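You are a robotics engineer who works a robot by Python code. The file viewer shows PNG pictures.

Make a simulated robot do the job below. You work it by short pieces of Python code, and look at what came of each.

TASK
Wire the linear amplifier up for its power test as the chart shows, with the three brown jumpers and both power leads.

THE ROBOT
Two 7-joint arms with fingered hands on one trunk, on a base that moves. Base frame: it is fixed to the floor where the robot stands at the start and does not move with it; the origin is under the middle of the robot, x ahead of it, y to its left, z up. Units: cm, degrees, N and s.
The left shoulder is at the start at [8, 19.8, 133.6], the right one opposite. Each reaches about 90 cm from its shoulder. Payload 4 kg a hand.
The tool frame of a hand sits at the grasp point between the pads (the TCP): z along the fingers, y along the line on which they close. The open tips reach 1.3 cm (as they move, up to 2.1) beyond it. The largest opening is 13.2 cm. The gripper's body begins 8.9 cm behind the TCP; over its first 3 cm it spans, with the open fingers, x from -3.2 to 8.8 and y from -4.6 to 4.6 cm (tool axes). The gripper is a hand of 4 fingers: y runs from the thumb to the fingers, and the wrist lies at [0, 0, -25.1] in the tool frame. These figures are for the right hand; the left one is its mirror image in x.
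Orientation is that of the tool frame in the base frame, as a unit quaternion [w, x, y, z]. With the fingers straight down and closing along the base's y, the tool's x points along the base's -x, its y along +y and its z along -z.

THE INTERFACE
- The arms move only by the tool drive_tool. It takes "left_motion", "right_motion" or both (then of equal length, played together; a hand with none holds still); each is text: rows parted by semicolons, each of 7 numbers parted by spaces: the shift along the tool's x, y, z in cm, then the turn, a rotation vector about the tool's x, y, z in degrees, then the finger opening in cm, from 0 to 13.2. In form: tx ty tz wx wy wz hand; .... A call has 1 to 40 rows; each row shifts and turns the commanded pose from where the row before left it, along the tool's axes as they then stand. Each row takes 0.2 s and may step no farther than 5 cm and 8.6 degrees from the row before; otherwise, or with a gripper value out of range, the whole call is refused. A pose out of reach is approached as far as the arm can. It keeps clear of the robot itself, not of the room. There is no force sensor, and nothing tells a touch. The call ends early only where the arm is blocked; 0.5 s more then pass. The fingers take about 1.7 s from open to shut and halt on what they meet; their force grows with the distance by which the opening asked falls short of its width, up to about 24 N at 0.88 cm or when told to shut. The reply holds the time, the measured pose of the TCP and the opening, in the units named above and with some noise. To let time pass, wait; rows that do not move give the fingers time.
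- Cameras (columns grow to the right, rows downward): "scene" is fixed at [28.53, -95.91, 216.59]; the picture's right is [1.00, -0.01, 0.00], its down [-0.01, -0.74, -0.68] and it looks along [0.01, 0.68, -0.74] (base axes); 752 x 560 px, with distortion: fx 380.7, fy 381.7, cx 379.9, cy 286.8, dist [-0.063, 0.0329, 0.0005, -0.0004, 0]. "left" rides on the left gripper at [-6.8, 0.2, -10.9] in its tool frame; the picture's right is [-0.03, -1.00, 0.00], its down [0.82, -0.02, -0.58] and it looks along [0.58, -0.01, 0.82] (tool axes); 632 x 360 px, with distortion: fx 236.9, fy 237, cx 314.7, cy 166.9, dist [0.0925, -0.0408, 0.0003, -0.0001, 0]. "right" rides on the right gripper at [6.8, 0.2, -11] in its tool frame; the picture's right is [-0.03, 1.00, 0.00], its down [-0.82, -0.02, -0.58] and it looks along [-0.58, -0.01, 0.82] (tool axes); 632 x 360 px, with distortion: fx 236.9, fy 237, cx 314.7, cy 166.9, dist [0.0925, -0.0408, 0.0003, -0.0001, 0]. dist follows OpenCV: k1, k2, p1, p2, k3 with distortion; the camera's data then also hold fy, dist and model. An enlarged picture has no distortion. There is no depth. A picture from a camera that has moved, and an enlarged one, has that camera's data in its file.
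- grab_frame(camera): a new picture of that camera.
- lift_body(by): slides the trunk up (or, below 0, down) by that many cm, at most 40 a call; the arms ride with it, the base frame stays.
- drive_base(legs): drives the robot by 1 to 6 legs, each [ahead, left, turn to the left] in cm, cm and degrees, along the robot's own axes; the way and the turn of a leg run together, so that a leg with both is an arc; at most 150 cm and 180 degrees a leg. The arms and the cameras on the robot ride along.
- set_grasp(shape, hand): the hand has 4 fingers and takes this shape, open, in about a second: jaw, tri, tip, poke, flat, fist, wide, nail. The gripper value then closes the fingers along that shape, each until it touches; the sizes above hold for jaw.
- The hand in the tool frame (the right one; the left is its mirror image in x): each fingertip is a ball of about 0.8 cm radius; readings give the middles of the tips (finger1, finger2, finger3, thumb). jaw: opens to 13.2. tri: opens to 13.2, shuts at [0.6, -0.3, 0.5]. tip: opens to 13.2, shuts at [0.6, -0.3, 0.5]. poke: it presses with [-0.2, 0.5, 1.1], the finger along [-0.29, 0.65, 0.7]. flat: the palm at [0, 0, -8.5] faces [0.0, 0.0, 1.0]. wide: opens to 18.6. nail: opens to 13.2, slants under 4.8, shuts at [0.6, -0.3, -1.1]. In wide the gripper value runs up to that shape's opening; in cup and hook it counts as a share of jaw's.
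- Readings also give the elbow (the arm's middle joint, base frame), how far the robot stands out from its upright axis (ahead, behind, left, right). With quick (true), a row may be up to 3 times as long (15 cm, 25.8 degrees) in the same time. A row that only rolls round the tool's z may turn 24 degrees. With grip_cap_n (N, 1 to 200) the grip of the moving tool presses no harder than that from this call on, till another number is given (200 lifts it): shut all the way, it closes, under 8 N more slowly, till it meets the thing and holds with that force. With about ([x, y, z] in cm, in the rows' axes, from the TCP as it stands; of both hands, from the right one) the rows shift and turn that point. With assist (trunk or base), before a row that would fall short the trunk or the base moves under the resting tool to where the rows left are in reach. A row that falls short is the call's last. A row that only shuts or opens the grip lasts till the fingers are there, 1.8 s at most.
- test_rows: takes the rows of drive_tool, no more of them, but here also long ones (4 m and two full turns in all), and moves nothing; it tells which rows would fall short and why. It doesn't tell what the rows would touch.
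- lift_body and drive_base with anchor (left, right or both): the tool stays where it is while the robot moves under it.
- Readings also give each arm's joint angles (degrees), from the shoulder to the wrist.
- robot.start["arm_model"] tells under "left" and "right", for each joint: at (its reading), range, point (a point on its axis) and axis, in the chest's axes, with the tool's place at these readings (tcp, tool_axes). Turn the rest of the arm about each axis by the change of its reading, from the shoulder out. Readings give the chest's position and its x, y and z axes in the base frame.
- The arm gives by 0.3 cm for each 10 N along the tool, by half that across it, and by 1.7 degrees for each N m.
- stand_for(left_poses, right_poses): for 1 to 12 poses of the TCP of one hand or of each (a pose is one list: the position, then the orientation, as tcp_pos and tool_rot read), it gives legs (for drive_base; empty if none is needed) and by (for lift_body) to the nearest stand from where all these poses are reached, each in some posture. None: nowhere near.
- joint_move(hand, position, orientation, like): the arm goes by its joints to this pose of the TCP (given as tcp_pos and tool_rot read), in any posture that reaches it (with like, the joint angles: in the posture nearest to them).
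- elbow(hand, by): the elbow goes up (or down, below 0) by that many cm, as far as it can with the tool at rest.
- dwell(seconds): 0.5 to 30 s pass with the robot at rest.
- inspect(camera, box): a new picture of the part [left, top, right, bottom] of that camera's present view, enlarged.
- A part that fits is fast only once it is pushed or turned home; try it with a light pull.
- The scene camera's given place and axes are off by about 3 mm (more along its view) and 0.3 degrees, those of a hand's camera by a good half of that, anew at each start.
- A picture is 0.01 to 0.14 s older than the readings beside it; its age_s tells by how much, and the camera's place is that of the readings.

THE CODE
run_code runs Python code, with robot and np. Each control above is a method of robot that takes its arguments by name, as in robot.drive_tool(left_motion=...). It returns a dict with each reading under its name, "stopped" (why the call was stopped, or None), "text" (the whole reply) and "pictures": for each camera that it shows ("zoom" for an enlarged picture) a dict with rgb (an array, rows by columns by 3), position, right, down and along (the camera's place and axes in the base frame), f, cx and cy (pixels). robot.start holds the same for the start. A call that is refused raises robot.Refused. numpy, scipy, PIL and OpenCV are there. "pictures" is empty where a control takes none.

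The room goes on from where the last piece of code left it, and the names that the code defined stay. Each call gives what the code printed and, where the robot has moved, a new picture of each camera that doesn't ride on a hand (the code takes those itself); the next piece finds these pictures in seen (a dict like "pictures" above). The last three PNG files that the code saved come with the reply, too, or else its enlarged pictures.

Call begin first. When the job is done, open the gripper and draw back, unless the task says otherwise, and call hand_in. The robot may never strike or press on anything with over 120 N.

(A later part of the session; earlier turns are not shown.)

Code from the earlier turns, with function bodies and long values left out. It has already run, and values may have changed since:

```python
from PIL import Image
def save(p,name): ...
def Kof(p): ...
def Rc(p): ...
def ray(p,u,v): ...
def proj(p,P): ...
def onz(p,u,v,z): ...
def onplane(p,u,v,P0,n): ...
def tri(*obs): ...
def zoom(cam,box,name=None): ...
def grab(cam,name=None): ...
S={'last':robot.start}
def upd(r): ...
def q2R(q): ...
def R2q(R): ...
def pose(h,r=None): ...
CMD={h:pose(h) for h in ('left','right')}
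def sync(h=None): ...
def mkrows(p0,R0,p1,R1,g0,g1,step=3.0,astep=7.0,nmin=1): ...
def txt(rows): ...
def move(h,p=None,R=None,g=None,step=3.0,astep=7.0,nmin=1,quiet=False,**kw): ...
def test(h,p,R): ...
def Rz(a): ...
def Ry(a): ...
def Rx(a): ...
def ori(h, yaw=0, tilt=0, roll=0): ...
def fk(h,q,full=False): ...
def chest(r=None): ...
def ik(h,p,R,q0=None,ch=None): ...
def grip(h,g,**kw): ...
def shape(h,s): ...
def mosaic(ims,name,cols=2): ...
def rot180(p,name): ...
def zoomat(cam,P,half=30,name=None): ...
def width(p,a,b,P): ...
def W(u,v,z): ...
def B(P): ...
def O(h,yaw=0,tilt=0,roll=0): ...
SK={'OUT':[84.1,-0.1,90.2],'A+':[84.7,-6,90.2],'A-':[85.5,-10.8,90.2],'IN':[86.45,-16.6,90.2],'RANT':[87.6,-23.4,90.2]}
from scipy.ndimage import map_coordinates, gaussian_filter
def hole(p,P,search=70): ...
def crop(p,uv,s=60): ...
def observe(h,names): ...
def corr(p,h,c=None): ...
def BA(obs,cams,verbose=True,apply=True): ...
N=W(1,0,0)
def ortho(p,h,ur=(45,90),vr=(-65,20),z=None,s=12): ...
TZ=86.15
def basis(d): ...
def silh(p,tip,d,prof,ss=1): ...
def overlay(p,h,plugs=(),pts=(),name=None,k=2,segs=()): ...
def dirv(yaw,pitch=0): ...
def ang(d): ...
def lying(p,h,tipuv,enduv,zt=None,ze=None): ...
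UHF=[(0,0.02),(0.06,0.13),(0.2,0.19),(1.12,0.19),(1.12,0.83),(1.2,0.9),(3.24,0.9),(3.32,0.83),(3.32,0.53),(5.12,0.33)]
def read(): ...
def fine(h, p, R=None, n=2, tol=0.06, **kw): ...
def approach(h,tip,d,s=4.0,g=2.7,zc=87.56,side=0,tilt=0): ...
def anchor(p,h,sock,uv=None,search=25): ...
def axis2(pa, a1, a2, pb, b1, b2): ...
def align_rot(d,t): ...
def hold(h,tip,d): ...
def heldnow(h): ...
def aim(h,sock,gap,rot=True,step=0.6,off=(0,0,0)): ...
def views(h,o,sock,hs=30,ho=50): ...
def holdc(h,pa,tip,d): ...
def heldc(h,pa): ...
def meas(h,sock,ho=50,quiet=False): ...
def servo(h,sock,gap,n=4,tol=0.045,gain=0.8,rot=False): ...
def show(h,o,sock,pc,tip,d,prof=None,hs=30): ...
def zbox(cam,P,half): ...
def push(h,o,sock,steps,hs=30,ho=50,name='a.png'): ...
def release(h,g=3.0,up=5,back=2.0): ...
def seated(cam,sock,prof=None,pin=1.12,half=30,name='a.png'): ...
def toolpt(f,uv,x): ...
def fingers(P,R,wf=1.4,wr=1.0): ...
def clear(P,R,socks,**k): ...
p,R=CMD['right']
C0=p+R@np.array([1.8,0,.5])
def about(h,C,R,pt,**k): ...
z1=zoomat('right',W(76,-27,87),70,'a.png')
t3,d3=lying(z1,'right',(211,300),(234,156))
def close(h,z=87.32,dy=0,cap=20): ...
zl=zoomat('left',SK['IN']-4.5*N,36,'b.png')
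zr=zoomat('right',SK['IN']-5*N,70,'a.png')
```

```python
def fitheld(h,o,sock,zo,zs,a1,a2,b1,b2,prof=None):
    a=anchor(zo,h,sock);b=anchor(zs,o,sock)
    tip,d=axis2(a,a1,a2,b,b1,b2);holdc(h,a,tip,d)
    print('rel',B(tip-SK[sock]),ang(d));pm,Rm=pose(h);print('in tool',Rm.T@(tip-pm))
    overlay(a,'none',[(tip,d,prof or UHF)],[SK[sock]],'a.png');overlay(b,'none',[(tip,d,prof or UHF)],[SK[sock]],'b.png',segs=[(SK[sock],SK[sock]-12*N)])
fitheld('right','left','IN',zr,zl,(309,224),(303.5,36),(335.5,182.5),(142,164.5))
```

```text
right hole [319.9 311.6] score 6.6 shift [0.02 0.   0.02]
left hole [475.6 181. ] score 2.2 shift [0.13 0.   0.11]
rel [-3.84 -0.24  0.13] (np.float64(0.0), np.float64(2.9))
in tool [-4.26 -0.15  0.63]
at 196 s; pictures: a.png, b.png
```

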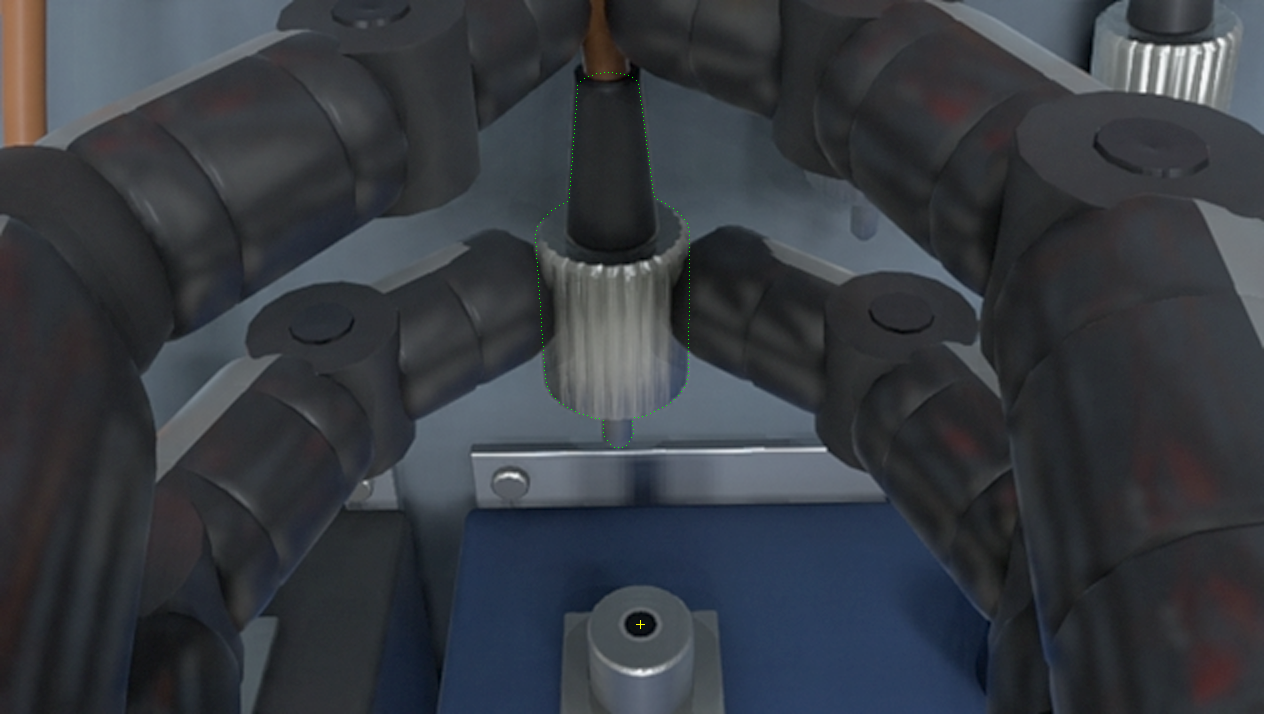

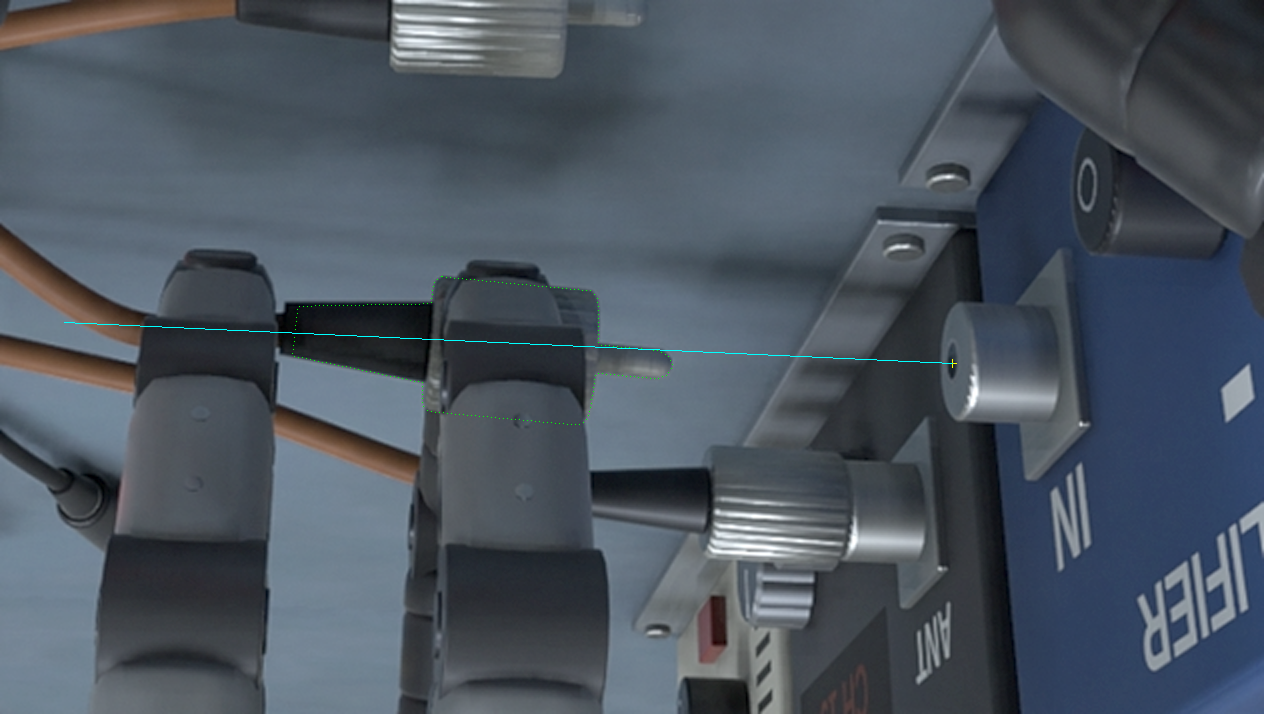

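```python
def rad(prof,s):
    ss=[a for a,b in prof];rr=[b for a,b in prof];return np.interp(s,np.array(ss)+1e-6*np.arange(len(ss)),rr)
def edgescore(p,tip,d,prof,srange,sign=0):
    g=gaussian_filter(np.sqrt(p['rgb'].astype(float)),(0.6,0.6,0))
    ss=np.linspace(*srange,10);A=tip-np.outer(ss,d);w=A.mean(0)-p['position'];n=np.cross(d,w);n/=np.linalg.norm(n);r=rad(prof,ss)
    tot=0
    for sg in (1,-1):
        a=proj(p,A+sg*np.outer(r+0.035,n));b=proj(p,A+sg*np.outer(r-0.035,n))
        df=np.array([map_coordinates(g[:,:,c],[a[:,1],a[:,0]],order=1,mode='nearest')-map_coordinates(g[:,:,c],[b[:,1],b[:,0]],order=1,mode='nearest') for c in range(3)])
        tot+=np.linalg.norm(df.mean(1))
    return tot
def meas2(h,o,sock,prof,srange,hs=30,ho=50):
    pc,tip,d,rel=meas(h,sock,ho,quiet=True)
    b=corr(zoomat(o,SK[sock]-2.5*N,hs),o);b['position']=b['position']+S['shift']
    w=SK[sock]-pc['position'];w/=np.linalg.norm(w)
    ds=np.arange(-.35,.351,.01);sc_=[edgescore(b,tip+x*w,d,prof,srange) for x in ds];x=ds[int(np.argmax(sc_))]
    pc['position']=pc['position']+x*w;tip=tip+x*w;rel=B(tip-SK[sock])
    print('rel',rel,ang(d),'along',round(x,2),'edge',round(max(sc_),1))
    return pc,b,tip,d,rel
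def setside(o,sock,zs,uv=None):
    S['shift']=anchor(zs,o,sock,uv)['position']-corr(zs,o)['position']
def servo2(h,o,sock,gap,prof,srange,n=3,tol=0.04,rot=True,ho=50):
    for i in range(n+1):
        pc,b,tip,d,rel=meas2(h,o,sock,prof,srange,ho=ho)
        e=np.array([-gap,0,0])-rel
        if i==n or (np.abs(e[1:]).max()<tol and abs(e[0])<0.15): break
        p,R=CMD[h];A=align_rot(d,N) if rot and i==0 else np.eye(3);pm=pose(h)[0]
        move(h,p+W(*e)+(tip-pm)-A@(tip-pm),A@R,step=0.5,astep=3,quiet=True);read()
    overlay(pc,'none',[(tip,d,prof)],[SK[sock]],'a.png');overlay(b,'none',[(tip,d,prof)],[SK[sock]],'b.png',segs=[(SK[sock],SK[sock]-12*N)])
    return rel
setside('left','IN',zl)
servo2('right','left','IN',0.4,UHF,(3.6,4.3))
```

```text
left hole [475.6 181. ] score 2.2 shift [0.13 0.   0.11]
rel [-3.82 -0.24  0.11] (np.float64(0.0), np.float64(2.9)) along 0.03 edge 16.4
rel [-0.4  -0.02  0.15] (np.float64(0.0), np.float64(0.2)) along 0.07 edge 15.6
rel [-0.47  0.02  0.05] (np.float64(-0.0), np.float64(0.3)) along 0.06 edge 15.8
rel [-0.44  0.07 -0.05] (np.float64(-0.1), np.float64(0.2)) along 0.0 edge 15.2
at 202 s; pictures: scene, a.png, b.png
```

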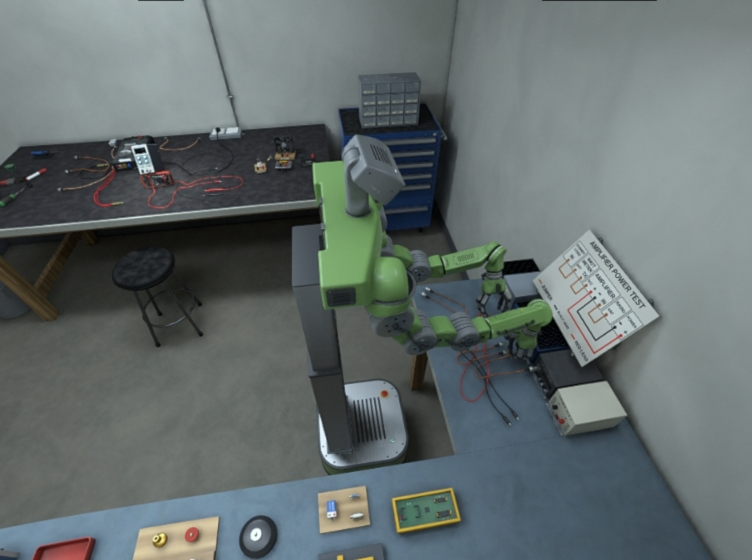

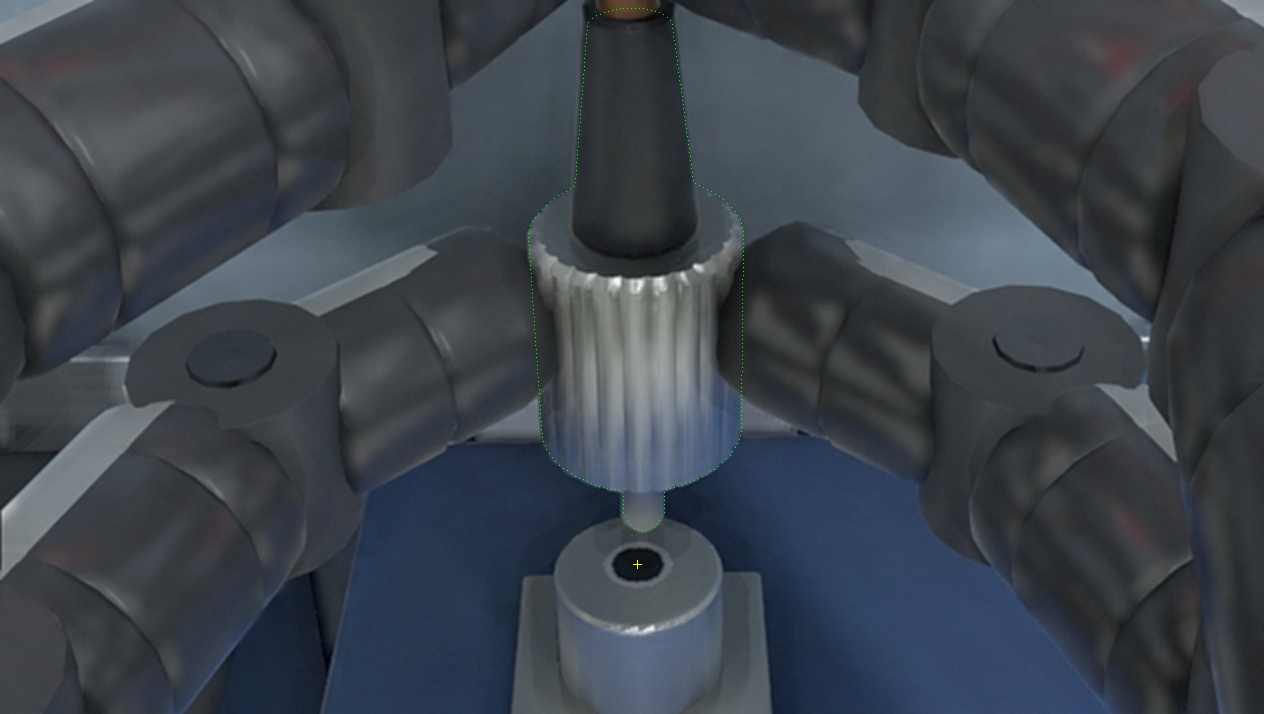

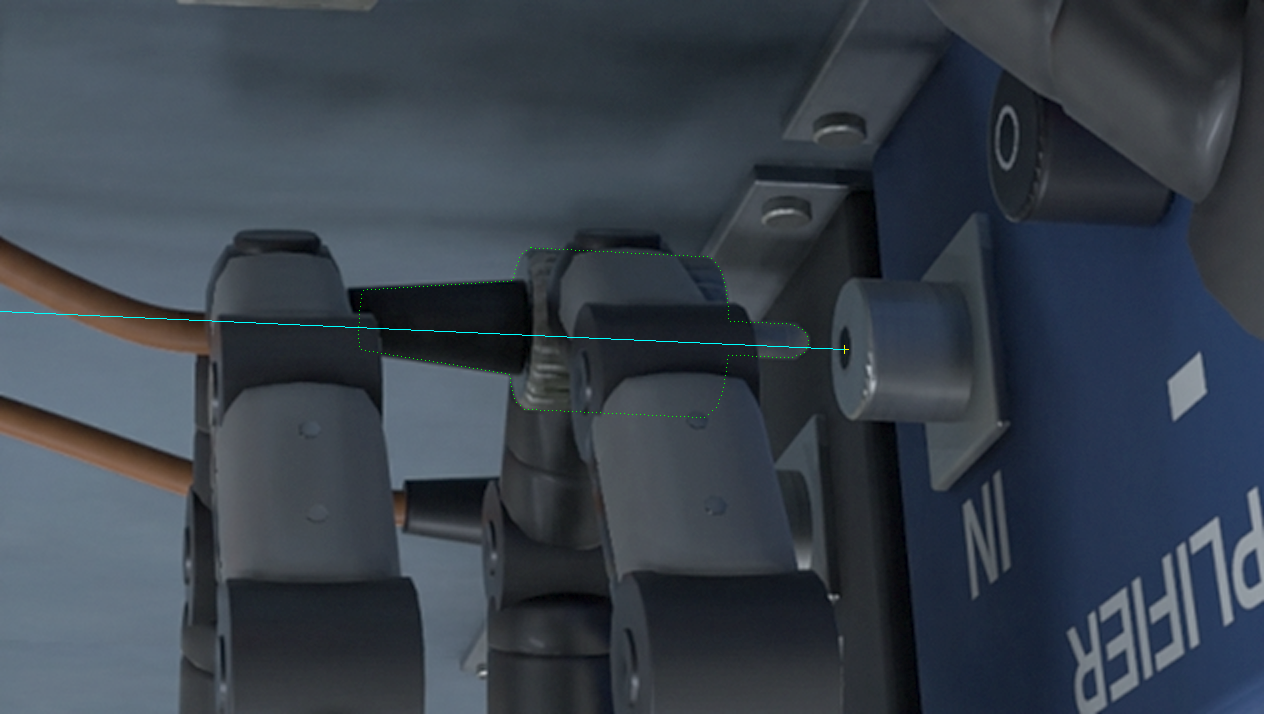

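```python
move('right',CMD['right'][0]+W(0.1,-0.06,0.02),quiet=True)
push('right','left','IN',[0.5,0.4,0.4])
```

```text
0.5 cmd-meas [ 0.26 -0.11 -0.19] tcp [-4.13  0.28  0.67] [[1.81, 0.68, 0.64], [-1.84, 1.27, 0.37], [-1.8, -1.35, 0.44], [1.87, -0.83, 0.54]]
0.4 cmd-meas [ 0.4   0.06 -0.27] tcp [-3.87  0.11  0.75] [[1.81, 0.68, 0.64], [-1.84, 1.27, 0.37], [-1.8, -1.35, 0.44], [1.87, -0.83, 0.54]]
0.4 cmd-meas [ 0.48 -0.13 -0.2 ] tcp [-3.55  0.31  0.68] [[1.81, 0.68, 0.64], [-1.84, 1.27, 0.37], [-1.8, -1.35, 0.44], [1.87, -0.83, 0.54]]
at 206 s; pictures: scene, a.png
```

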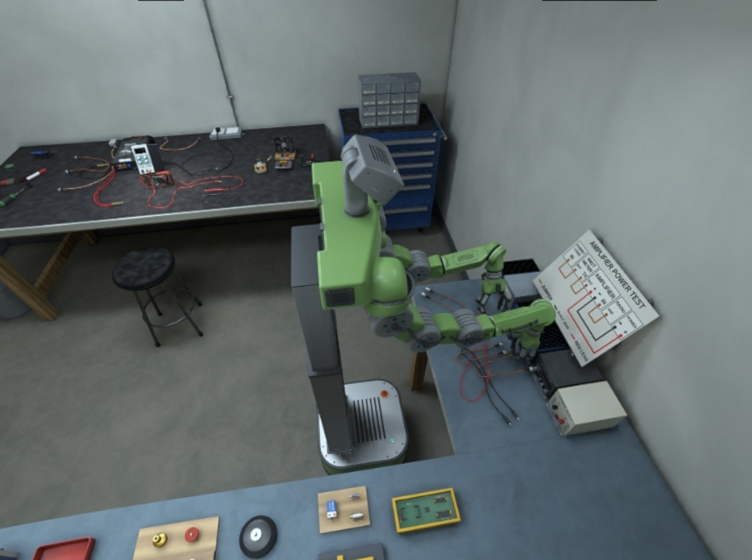

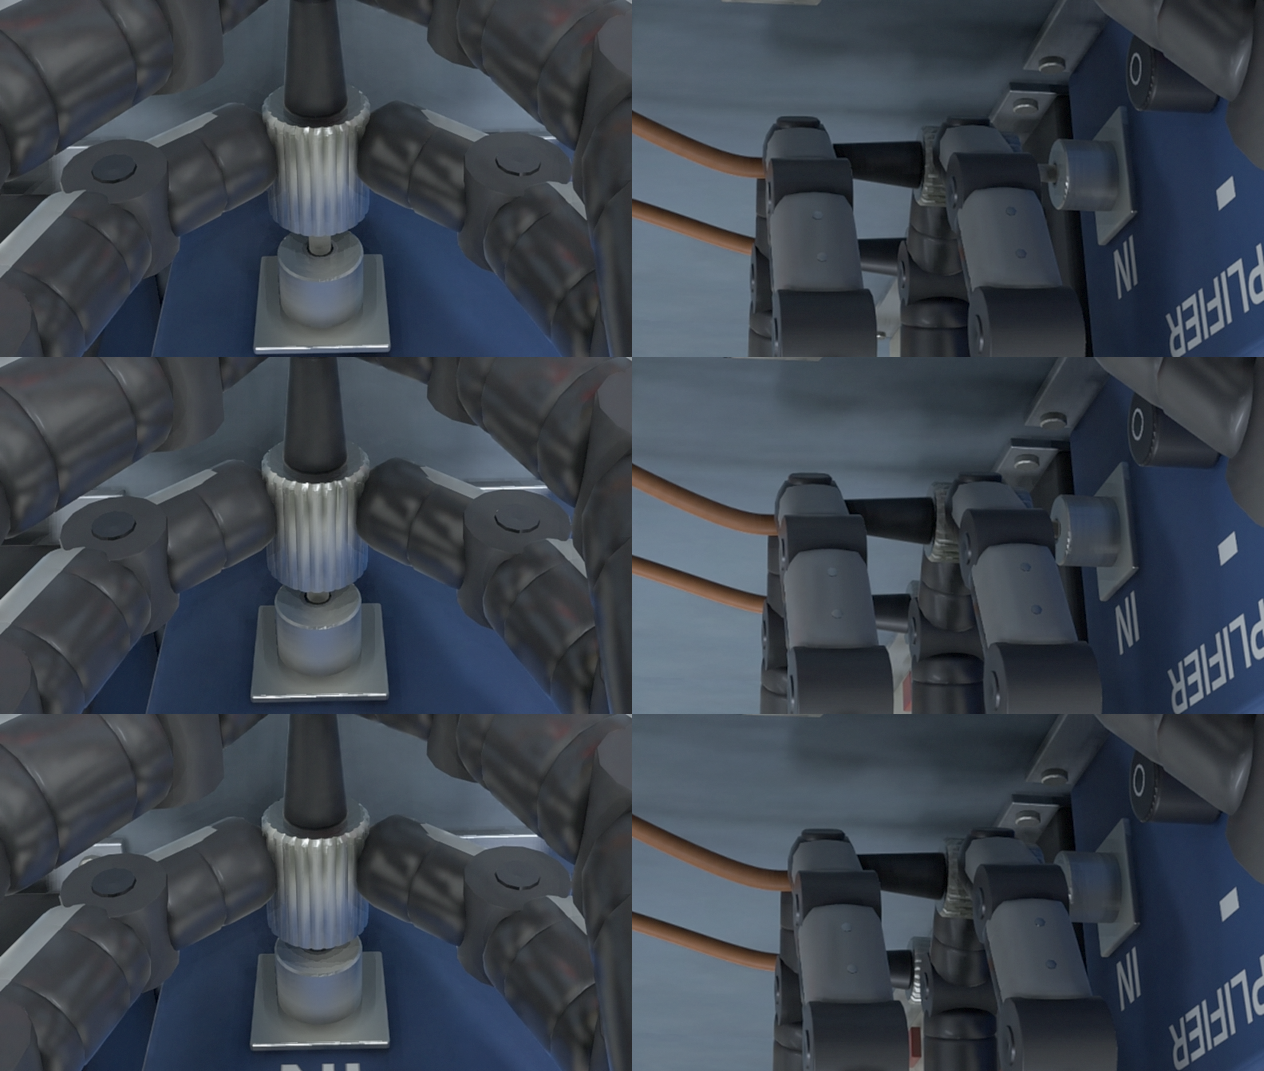

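```python
push('right','left','IN',[0.55,0.3,-0.85])
```

```text
0.55 cmd-meas [ 0.6  -0.06 -0.16] tcp [-3.12  0.24  0.64] [[1.81, 0.68, 0.64], [-1.84, 1.27, 0.37], [-1.8, -1.35, 0.44], [1.87, -0.83, 0.54]]
0.3 cmd-meas [ 0.87 -0.03 -0.15] tcp [-3.09  0.2   0.63] [[1.81, 0.68, 0.64], [-1.84, 1.27, 0.37], [-1.8, -1.35, 0.44], [1.87, -0.83, 0.54]]
-0.85 cmd-meas [ 0.11 -0.02 -0.2 ] tcp [-3.18  0.2   0.68] [[1.81, 0.68, 0.64], [-1.84, 1.27, 0.37], [-1.8, -1.35, 0.44], [1.87, -0.83, 0.54]]
at 211 s; pictures: scene, a.png
```

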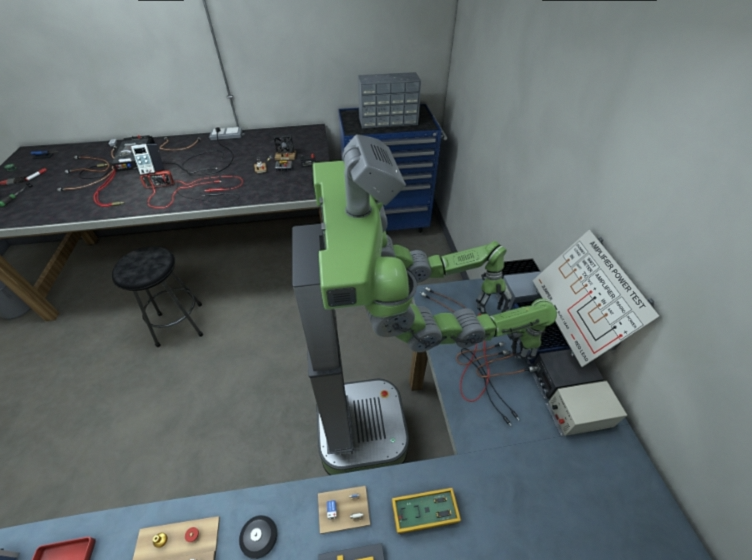

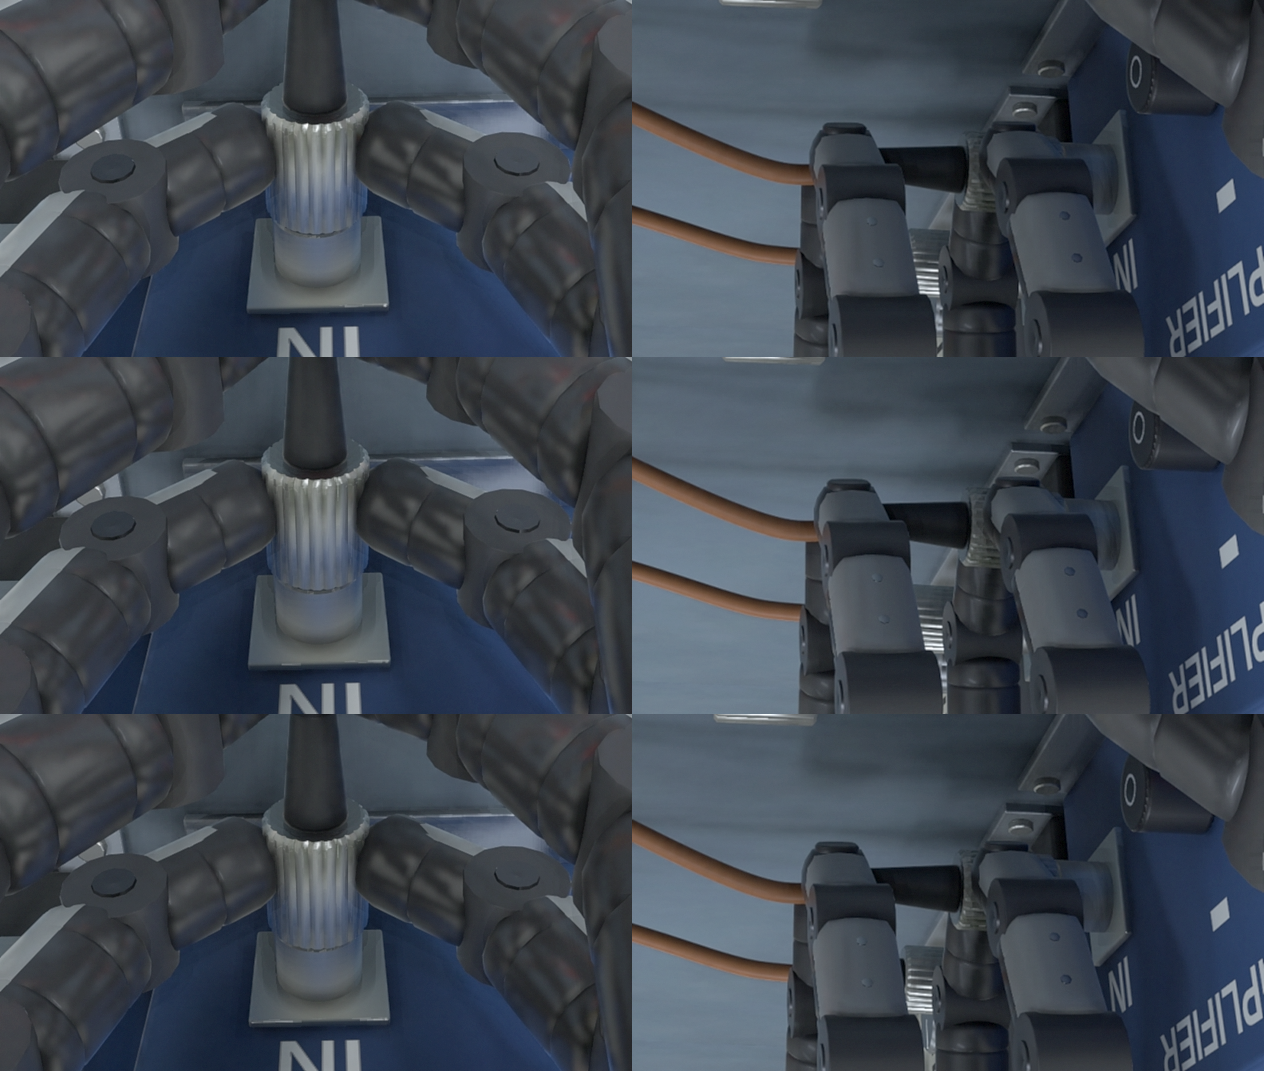

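```python
move('right',CMD['right'][0]+0.3*N,step=0.15,quiet=True)
release('right',g=2.8)
seated('left','IN',name='b.png')
move('left',W(70,2,102),O('left',-85,20))
move('right',W(64,-24,102),O('right',0,0),g=13.2)
read()
fr=grab('right')
Image.fromarray(ortho(fr,'right',ur=(55,90),vr=(-60,0),s=20)).save('a.png')
z1=zoomat('right',W(68,-25,87),75,'c.png')
```

```text
right width 1.39 tips [[1.8, 1.42, 0.49], [-1.84, 1.51, 0.54], [-1.87, -1.62, 0.53], [1.86, -1.46, 0.5]]
right width 2.93 tips [[1.84, 2.12, 0.45], [-1.86, 2.2, 0.51], [-1.77, -2.18, 0.47], [1.92, -2.17, 0.48]]
left at [ 68.98  12.09 101.82] err [-0.02  0.13 -0.18] rot err [-0.08 -0.11 -0.23] w 6.04 t 218.2
right at [ 66.49 -14.45 102.31] err [-0.28  0.18  0.31] rot err [ 0.22  0.13 -0.05] w 13.16 t 219.9
at 220 s; pictures: scene, b.png, a.png, c.png
```

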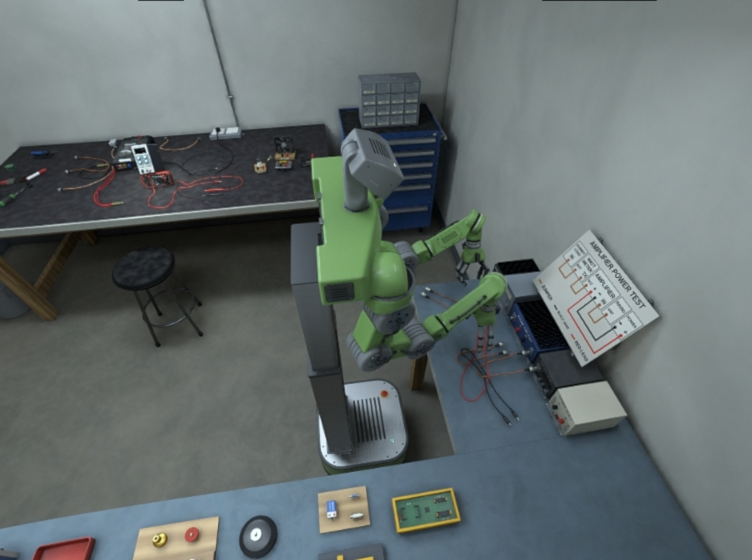

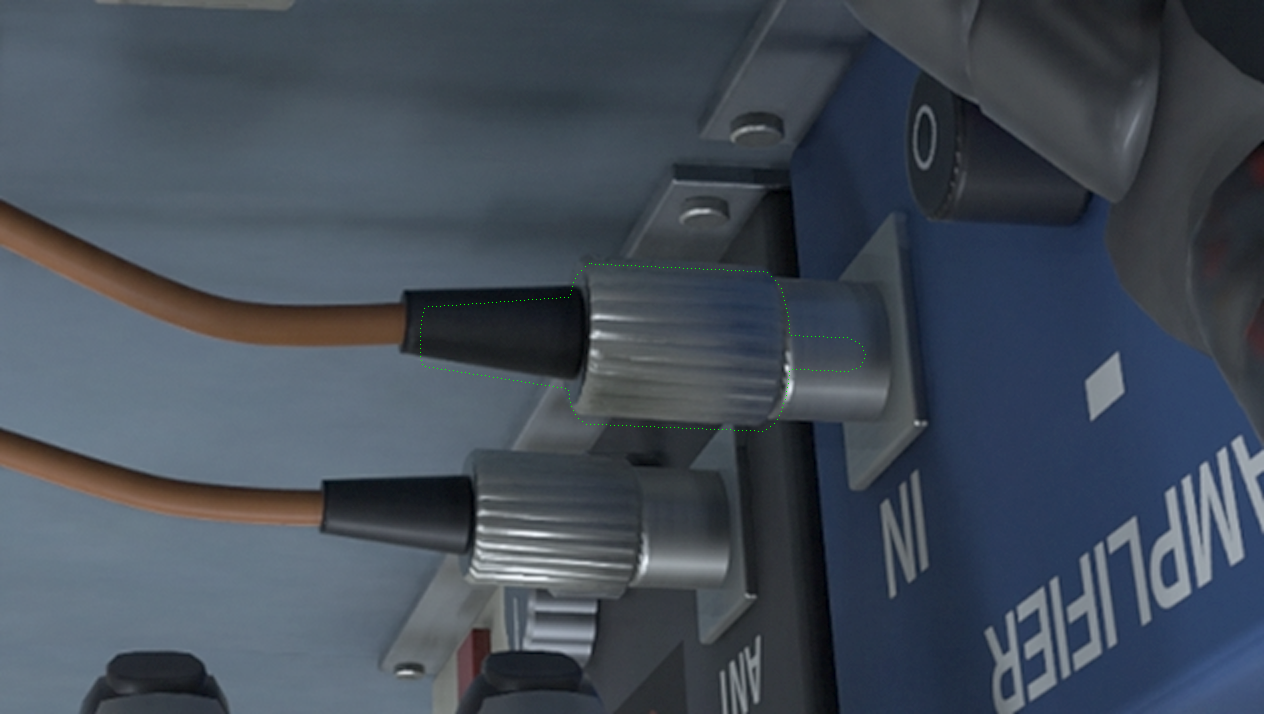

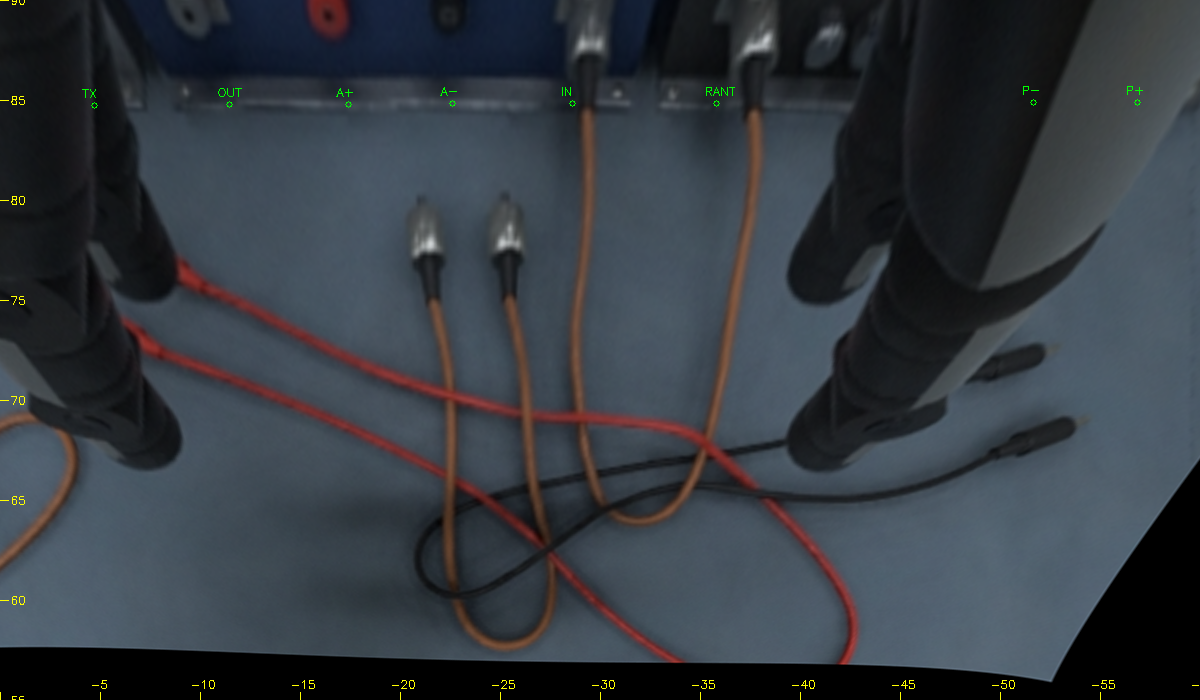

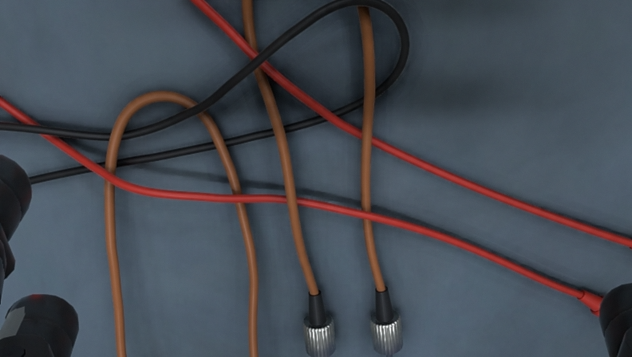

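```python
t2,d2=lying(z1,'right',(320,362),(316,291))
move('left',W(62,22,106),O('left',-30,0))
move('right',W(73.8,-25.7,93),O('right',10,0),g=1.8);read()
z1=zoomat('right',W(75,-25.5,87),70,'a.png')
```

```text
tip [ 79.8  -25.24  87.07] len 5.22 yaw,pitch (np.float64(0.0), np.float64(0.0))
left at [ 58.2   30.71 105.91] err [-0.03  0.09 -0.09] rot err [ 0.06  0.34 -0.1 ] w 6.04 t 223.1
right at [ 76.45 -14.75  93.29] err [-0.26  0.16  0.29] rot err [-0.05  0.34  0.1 ] w 5.75 t 224.6
at 225 s; pictures: scene, a.png
```

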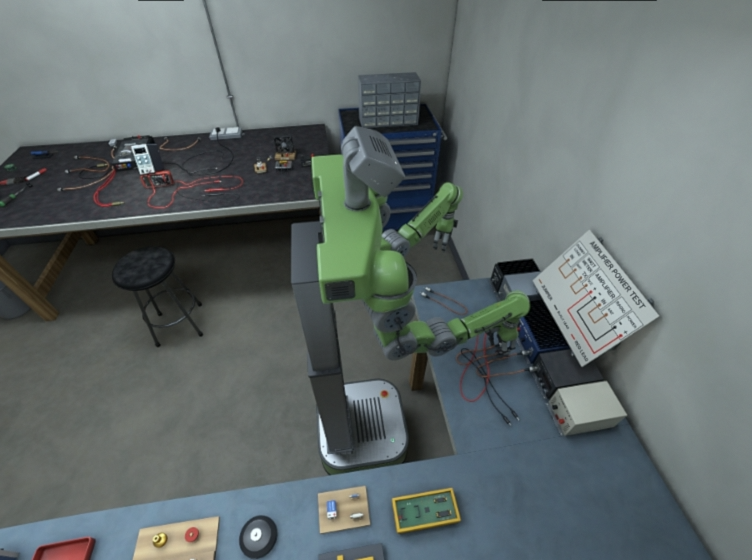

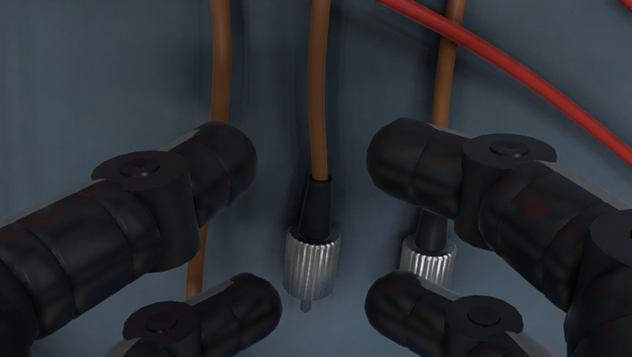

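```python
t2,d2=lying(z1,'right',(305,311),(319,180))
c=onz(corr(z1,'right'),318,75,TZ+1.3);print(B(c))
F=t2-4.4*d2;dd=(F-c);dd[2]=0;dd/=np.linalg.norm(dd);print(B(F),ang(dd))
P=F-1.8*dd+W(0.2,-0.05,0);P[2]=90.5
move('right',P,O('right',ang(dd)[0],0),step=1)
ims=[zoomat('right',F,90)['rgb']]
for z in (89,87.6):
    P[2]=z;move('right',P,step=0.4);ims.append(zoomat('right',F,90)['rgb'])
print(S['last']['right_fingertips'])
mosaic(ims+[zoom('scene',[480,325,550,378])['rgb'][:360,:632]],'a.png')
```

```text
tip [ 80.05 -25.18  87.07] len 5.13 yaw,pitch (np.float64(3.0), np.float64(0.0))
[ 71.67 -25.96  87.45]
[ 75.66 -25.41  87.07] (np.float64(7.9), np.float64(0.0))
right at [ 76.74 -14.9   90.94] err [-0.24 -0.02  0.44] rot err [-0.21 -0.15 -0.12] w 1.76 t 226.3
right at [ 76.72 -14.84  89.34] err [-0.26  0.04  0.34] rot err [-0.23 -0.03 -0.12] w 1.76 t 227.4
right at [ 76.73 -14.87  87.83] err [-0.25  0.01  0.23] rot err [-0.21 -0.15 -0.12] w 1.81 t 228.6
[[1.84, 1.7, 0.46], [-1.74, 1.74, 0.53], [-1.77, -1.72, 0.47], [1.9, -1.73, 0.53]]
at 229 s; pictures: scene, a.png
```

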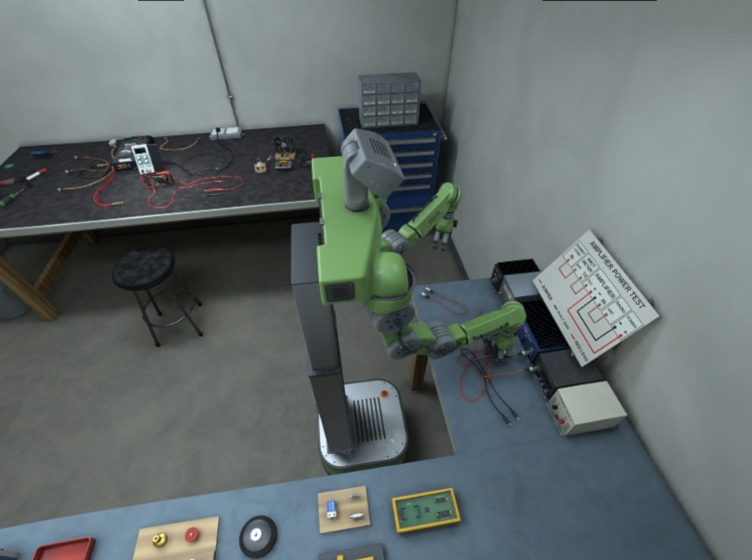

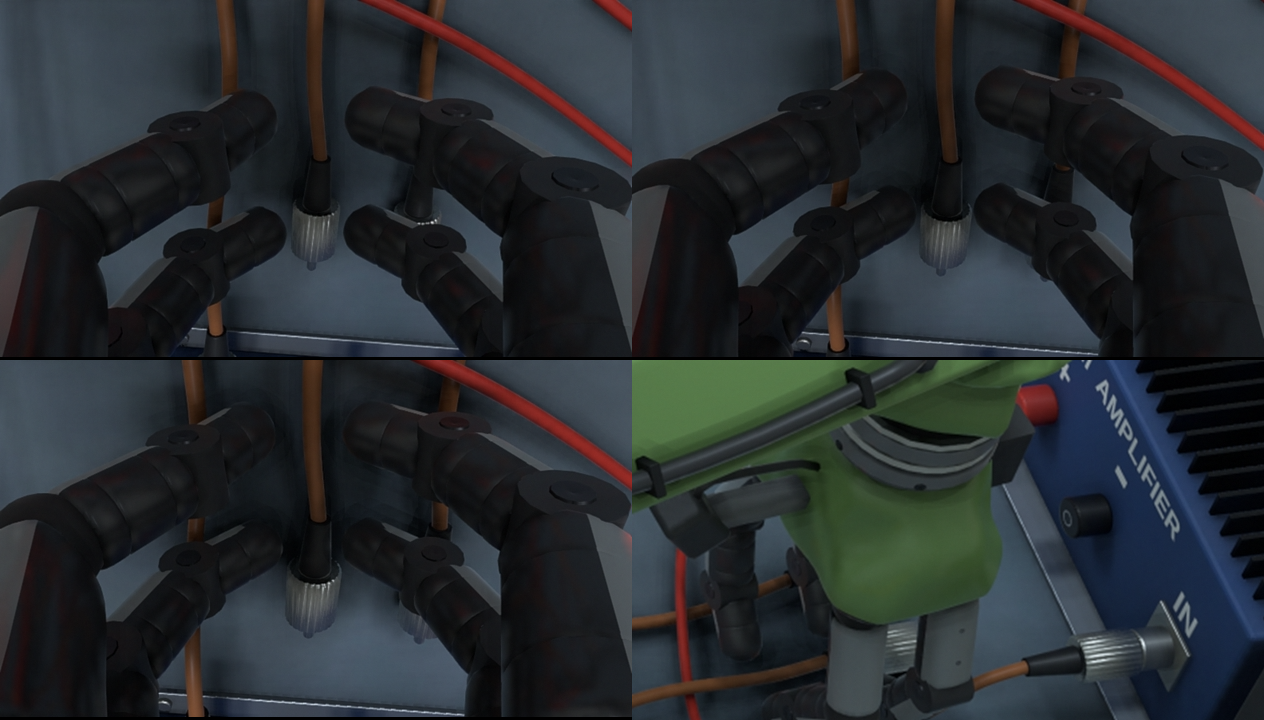

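```python
close('right',z=87.45,cap=14)
move('right',CMD['right'][0]+W(-0.6,0.5,3.6),step=0.6)
ims=[grab('right')['rgb']]
piv=np.array([62.5,-27.3])
for a in (30,50,70,88):
    r_=10.6 if a<80 else 11
    move('right',W(piv[0]+r_*np.cos(np.radians(a)),piv[1]+r_*np.sin(np.radians(a)),91),O('right',a,0),step=1,astep=5)
    if a>40: ims.append(grab('right')['rgb'])
mosaic(ims,'a.png');print(S['last']['right_joint angles'],S['last']['right_elbow'])
```

```text
right at [ 76.73 -14.87  87.88] err [-0.25  0.01  0.43] rot err [-0.21 -0.15 -0.12] w 1.81 t 229.1
right width 0.01 tips [[1.78, 0.93, 0.65], [-1.74, 1.03, 0.47], [-1.75, -0.9, 0.56], [1.86, -0.8, 0.68]]
right width 0.01 tips [[1.78, 1.03, 0.72], [-1.88, 0.71, 0.38], [-1.77, -0.59, 0.44], [1.83, -0.8, 0.75]]
right at [ 75.99 -14.59  91.27] err [-0.33 -0.12  0.22] rot err [-0.21 -0.15 -0.  ] w 0.01 t 233.8
right at [ 73.83 -11.63  91.18] err [-0.25 -0.08  0.18] rot err [ 0.04 -0.11 -0.13] w 0.01 t 235.5
right at [71.04 -9.16 91.15] err [-0.3  -0.06  0.15] rot err [-0.1  -0.06  0.05] w 0.01 t 237.1
right at [67.58 -7.89 91.19] err [-0.34 -0.16  0.19] rot err [-0.18 -0.14 -0.06] w 0.01 t 238.5
right at [64.33 -7.17 91.24] err [-0.24  0.    0.24] rot err [ 0.02 -0.32 -0.2 ] w 0.01 t 239.9
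[-30.7, -8.7, 49.3, 62.7, 133.4, 129.2, -13.6] [39.89, -26.67, 112.87]
at 240 s; pictures: scene, a.png
```

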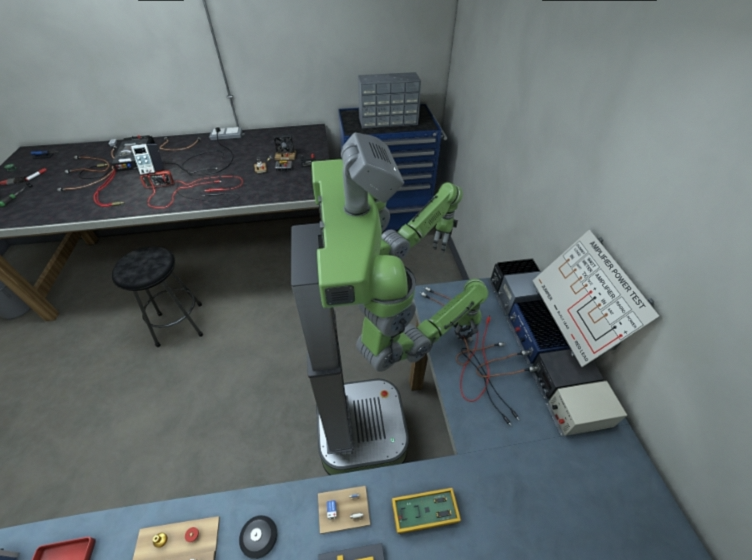

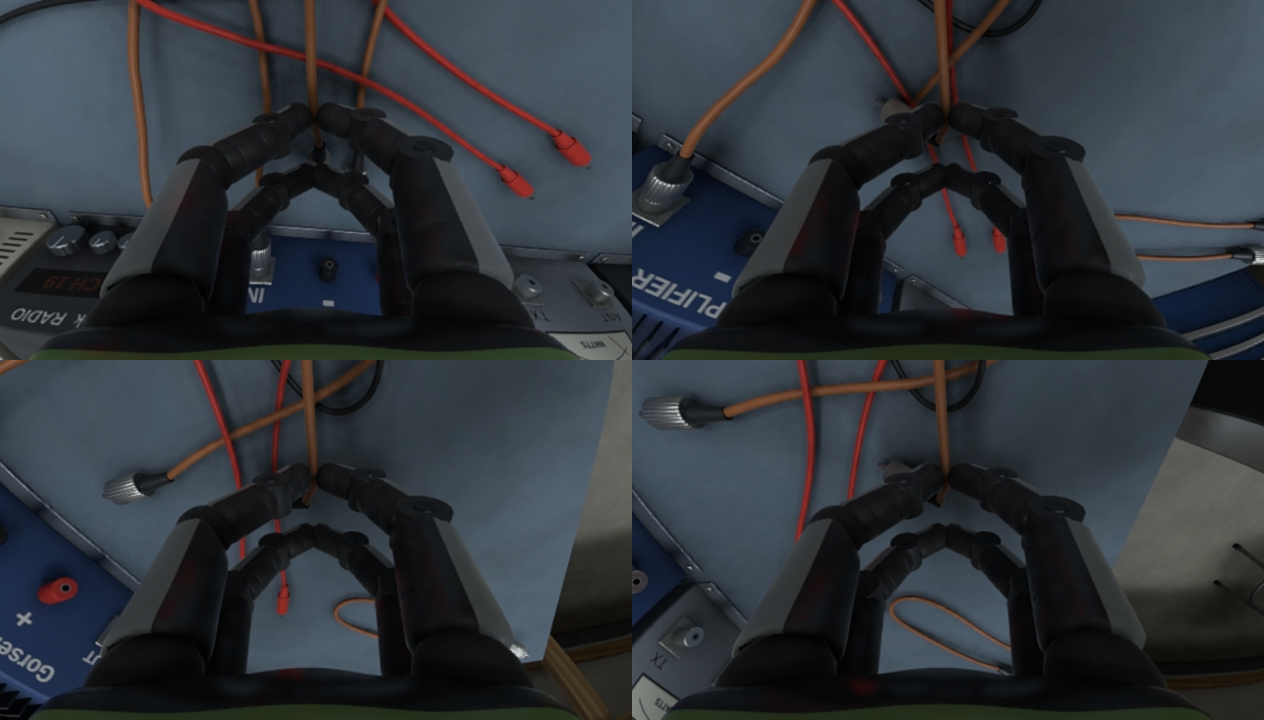

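```python
z1=zoomat('right',W(65,-16,87),70,'a.png')
zoomat('left',W(65,-16,88),35,'b.png');grab('left','c.png');
```

```text
at 240 s; pictures: a.png, b.png, c.png
```

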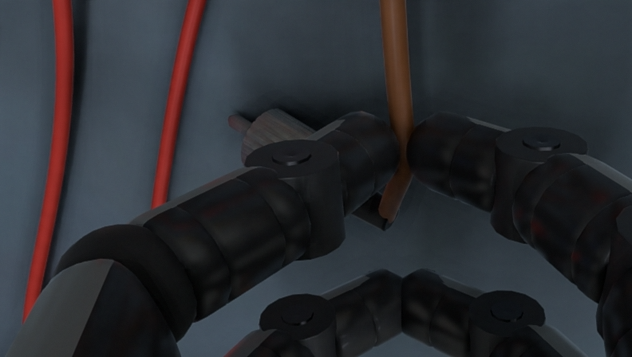

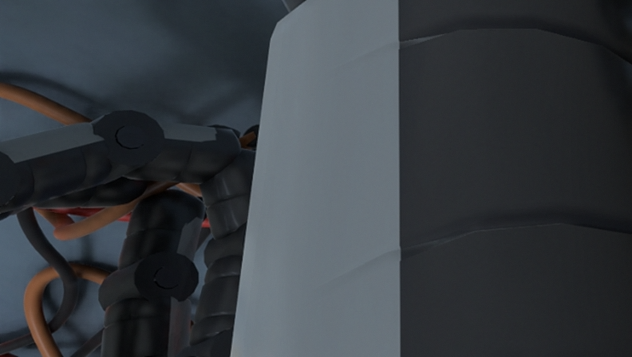

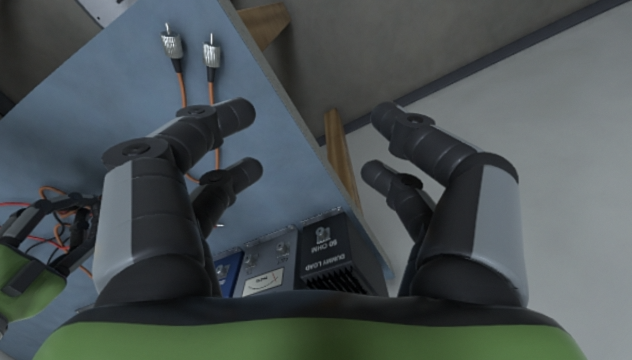

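```python
RP=[1.8,0,.5]
about('right',W(64.5,-12.5,90.8),O('right',80,15),RP,step=1,astep=4)
ims=[zoomat('right',W(65,-13,87),90)['rgb']]
about('right',W(62,-14.7,89.6),O('right',62,25),RP,step=0.7,astep=4)
ims.append(zoomat('right',W(64,-13,87),90)['rgb'])
about('right',W(59.8,-17,88),O('right',50,25),RP,step=0.7,astep=4)
ims.append(zoomat('right',W(62,-14,87),90)['rgb'])
ims.append(grab('right')['rgb'])
mosaic(ims,'a.png');print(S['last']['right_joint angles'],S['last']['right_elbow'])
```

```text
right at [65.11 -1.73 92.14] err [-0.56 -0.17  0.39] rot err [ 0.03 -0.17 -0.02] w 0.01 t 241.7
right at [63.73 -4.34 91.05] err [-0.21  0.03  0.24] rot err [-0.05 -0.15 -0.18] w 0.01 t 243.5
right at [62.03 -7.17 89.59] err [-0.33 -0.08  0.38] rot err [ 0.02 -0.1   0.01] w 0.01 t 245.3
[-26.5, -25.2, 36.3, 91.8, 161.1, 95.5, 37.8] [31.29, -33.61, 108.93]
at 245 s; pictures: scene, a.png
```

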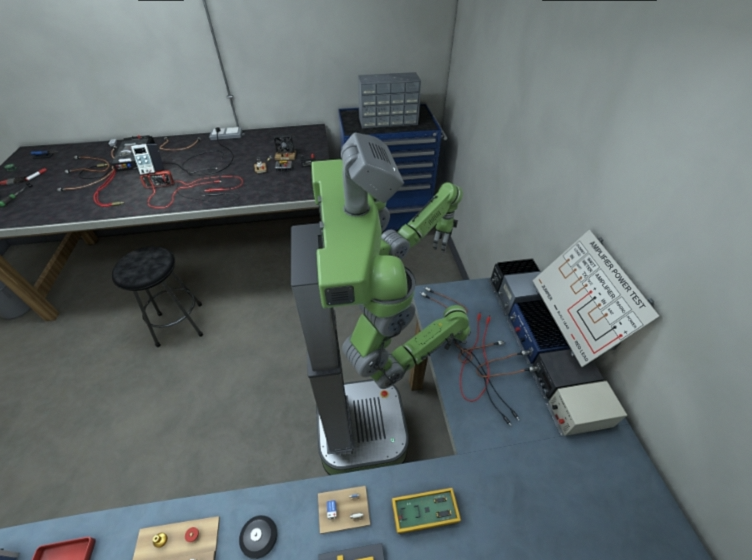

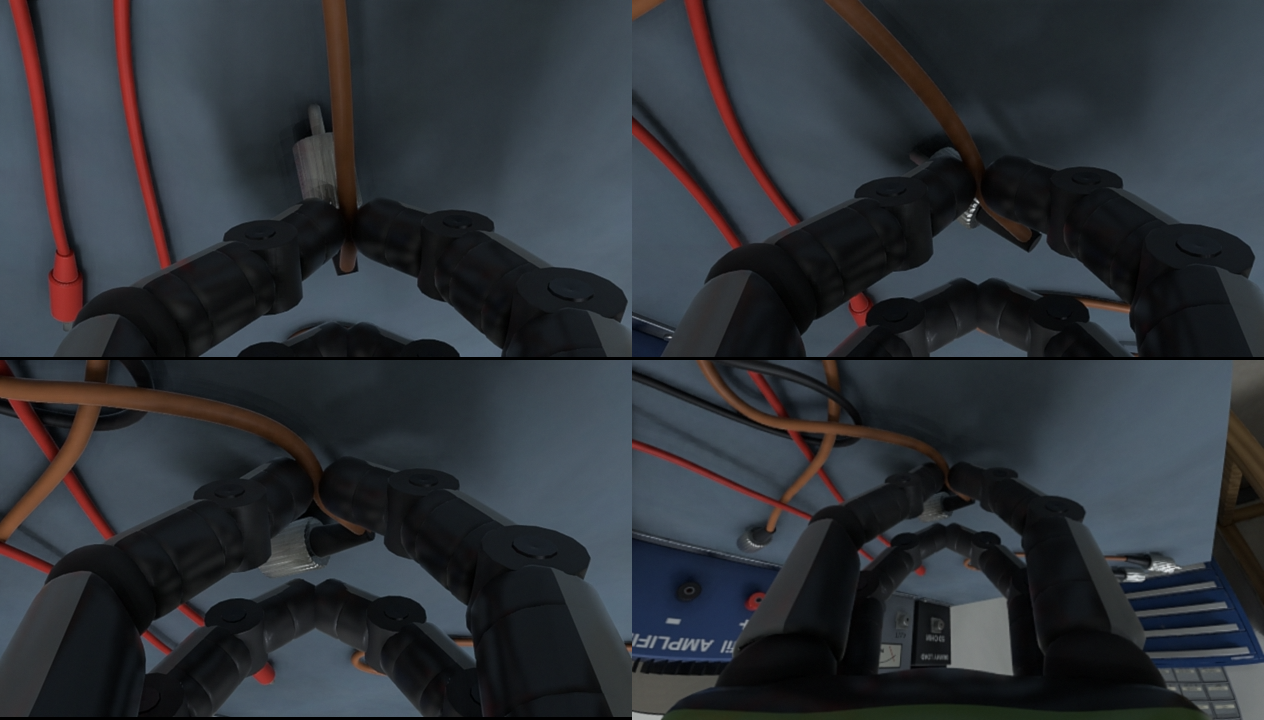

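```python
about('right',W(57,-18.8,88.2),O('right',35,18),RP,step=0.6,astep=4)
zoomat('right',W(60,-16,87),90,'b.png')
grip('right',2.5,grip_cap_n=20)
move('right',CMD['right'][0]+[0,0,6],step=1)
move('right',W(60,-22,103),O('right',0,0),g=13.2);read()
fr=grab('right')
Image.fromarray(ortho(fr,'right',ur=(50,88),vr=(-60,0),s=20)).save('a.png')
```

```text
right at [59.96 -9.58 89.56] err [-0.27 -0.17  0.33] rot err [-0.23 -0.53 -0.03] w 0.01 t 247.0
right width 2.63 tips [[1.72, 2.13, 0.48], [-1.84, 2.0, 0.56], [-1.85, -2.0, 0.45], [1.83, -2.12, 0.52]]
right at [59.91 -9.58 95.6 ] err [-0.32 -0.17  0.37] rot err [-0.28 -0.43 -0.02] w 2.59 t 249.8
right at [ 62.04 -13.34 103.23] err [-0.48 -0.12  0.23] rot err [ 0.02 -0.23 -0.18] w 13.16 t 251.5
at 252 s; pictures: scene, b.png, a.png
```

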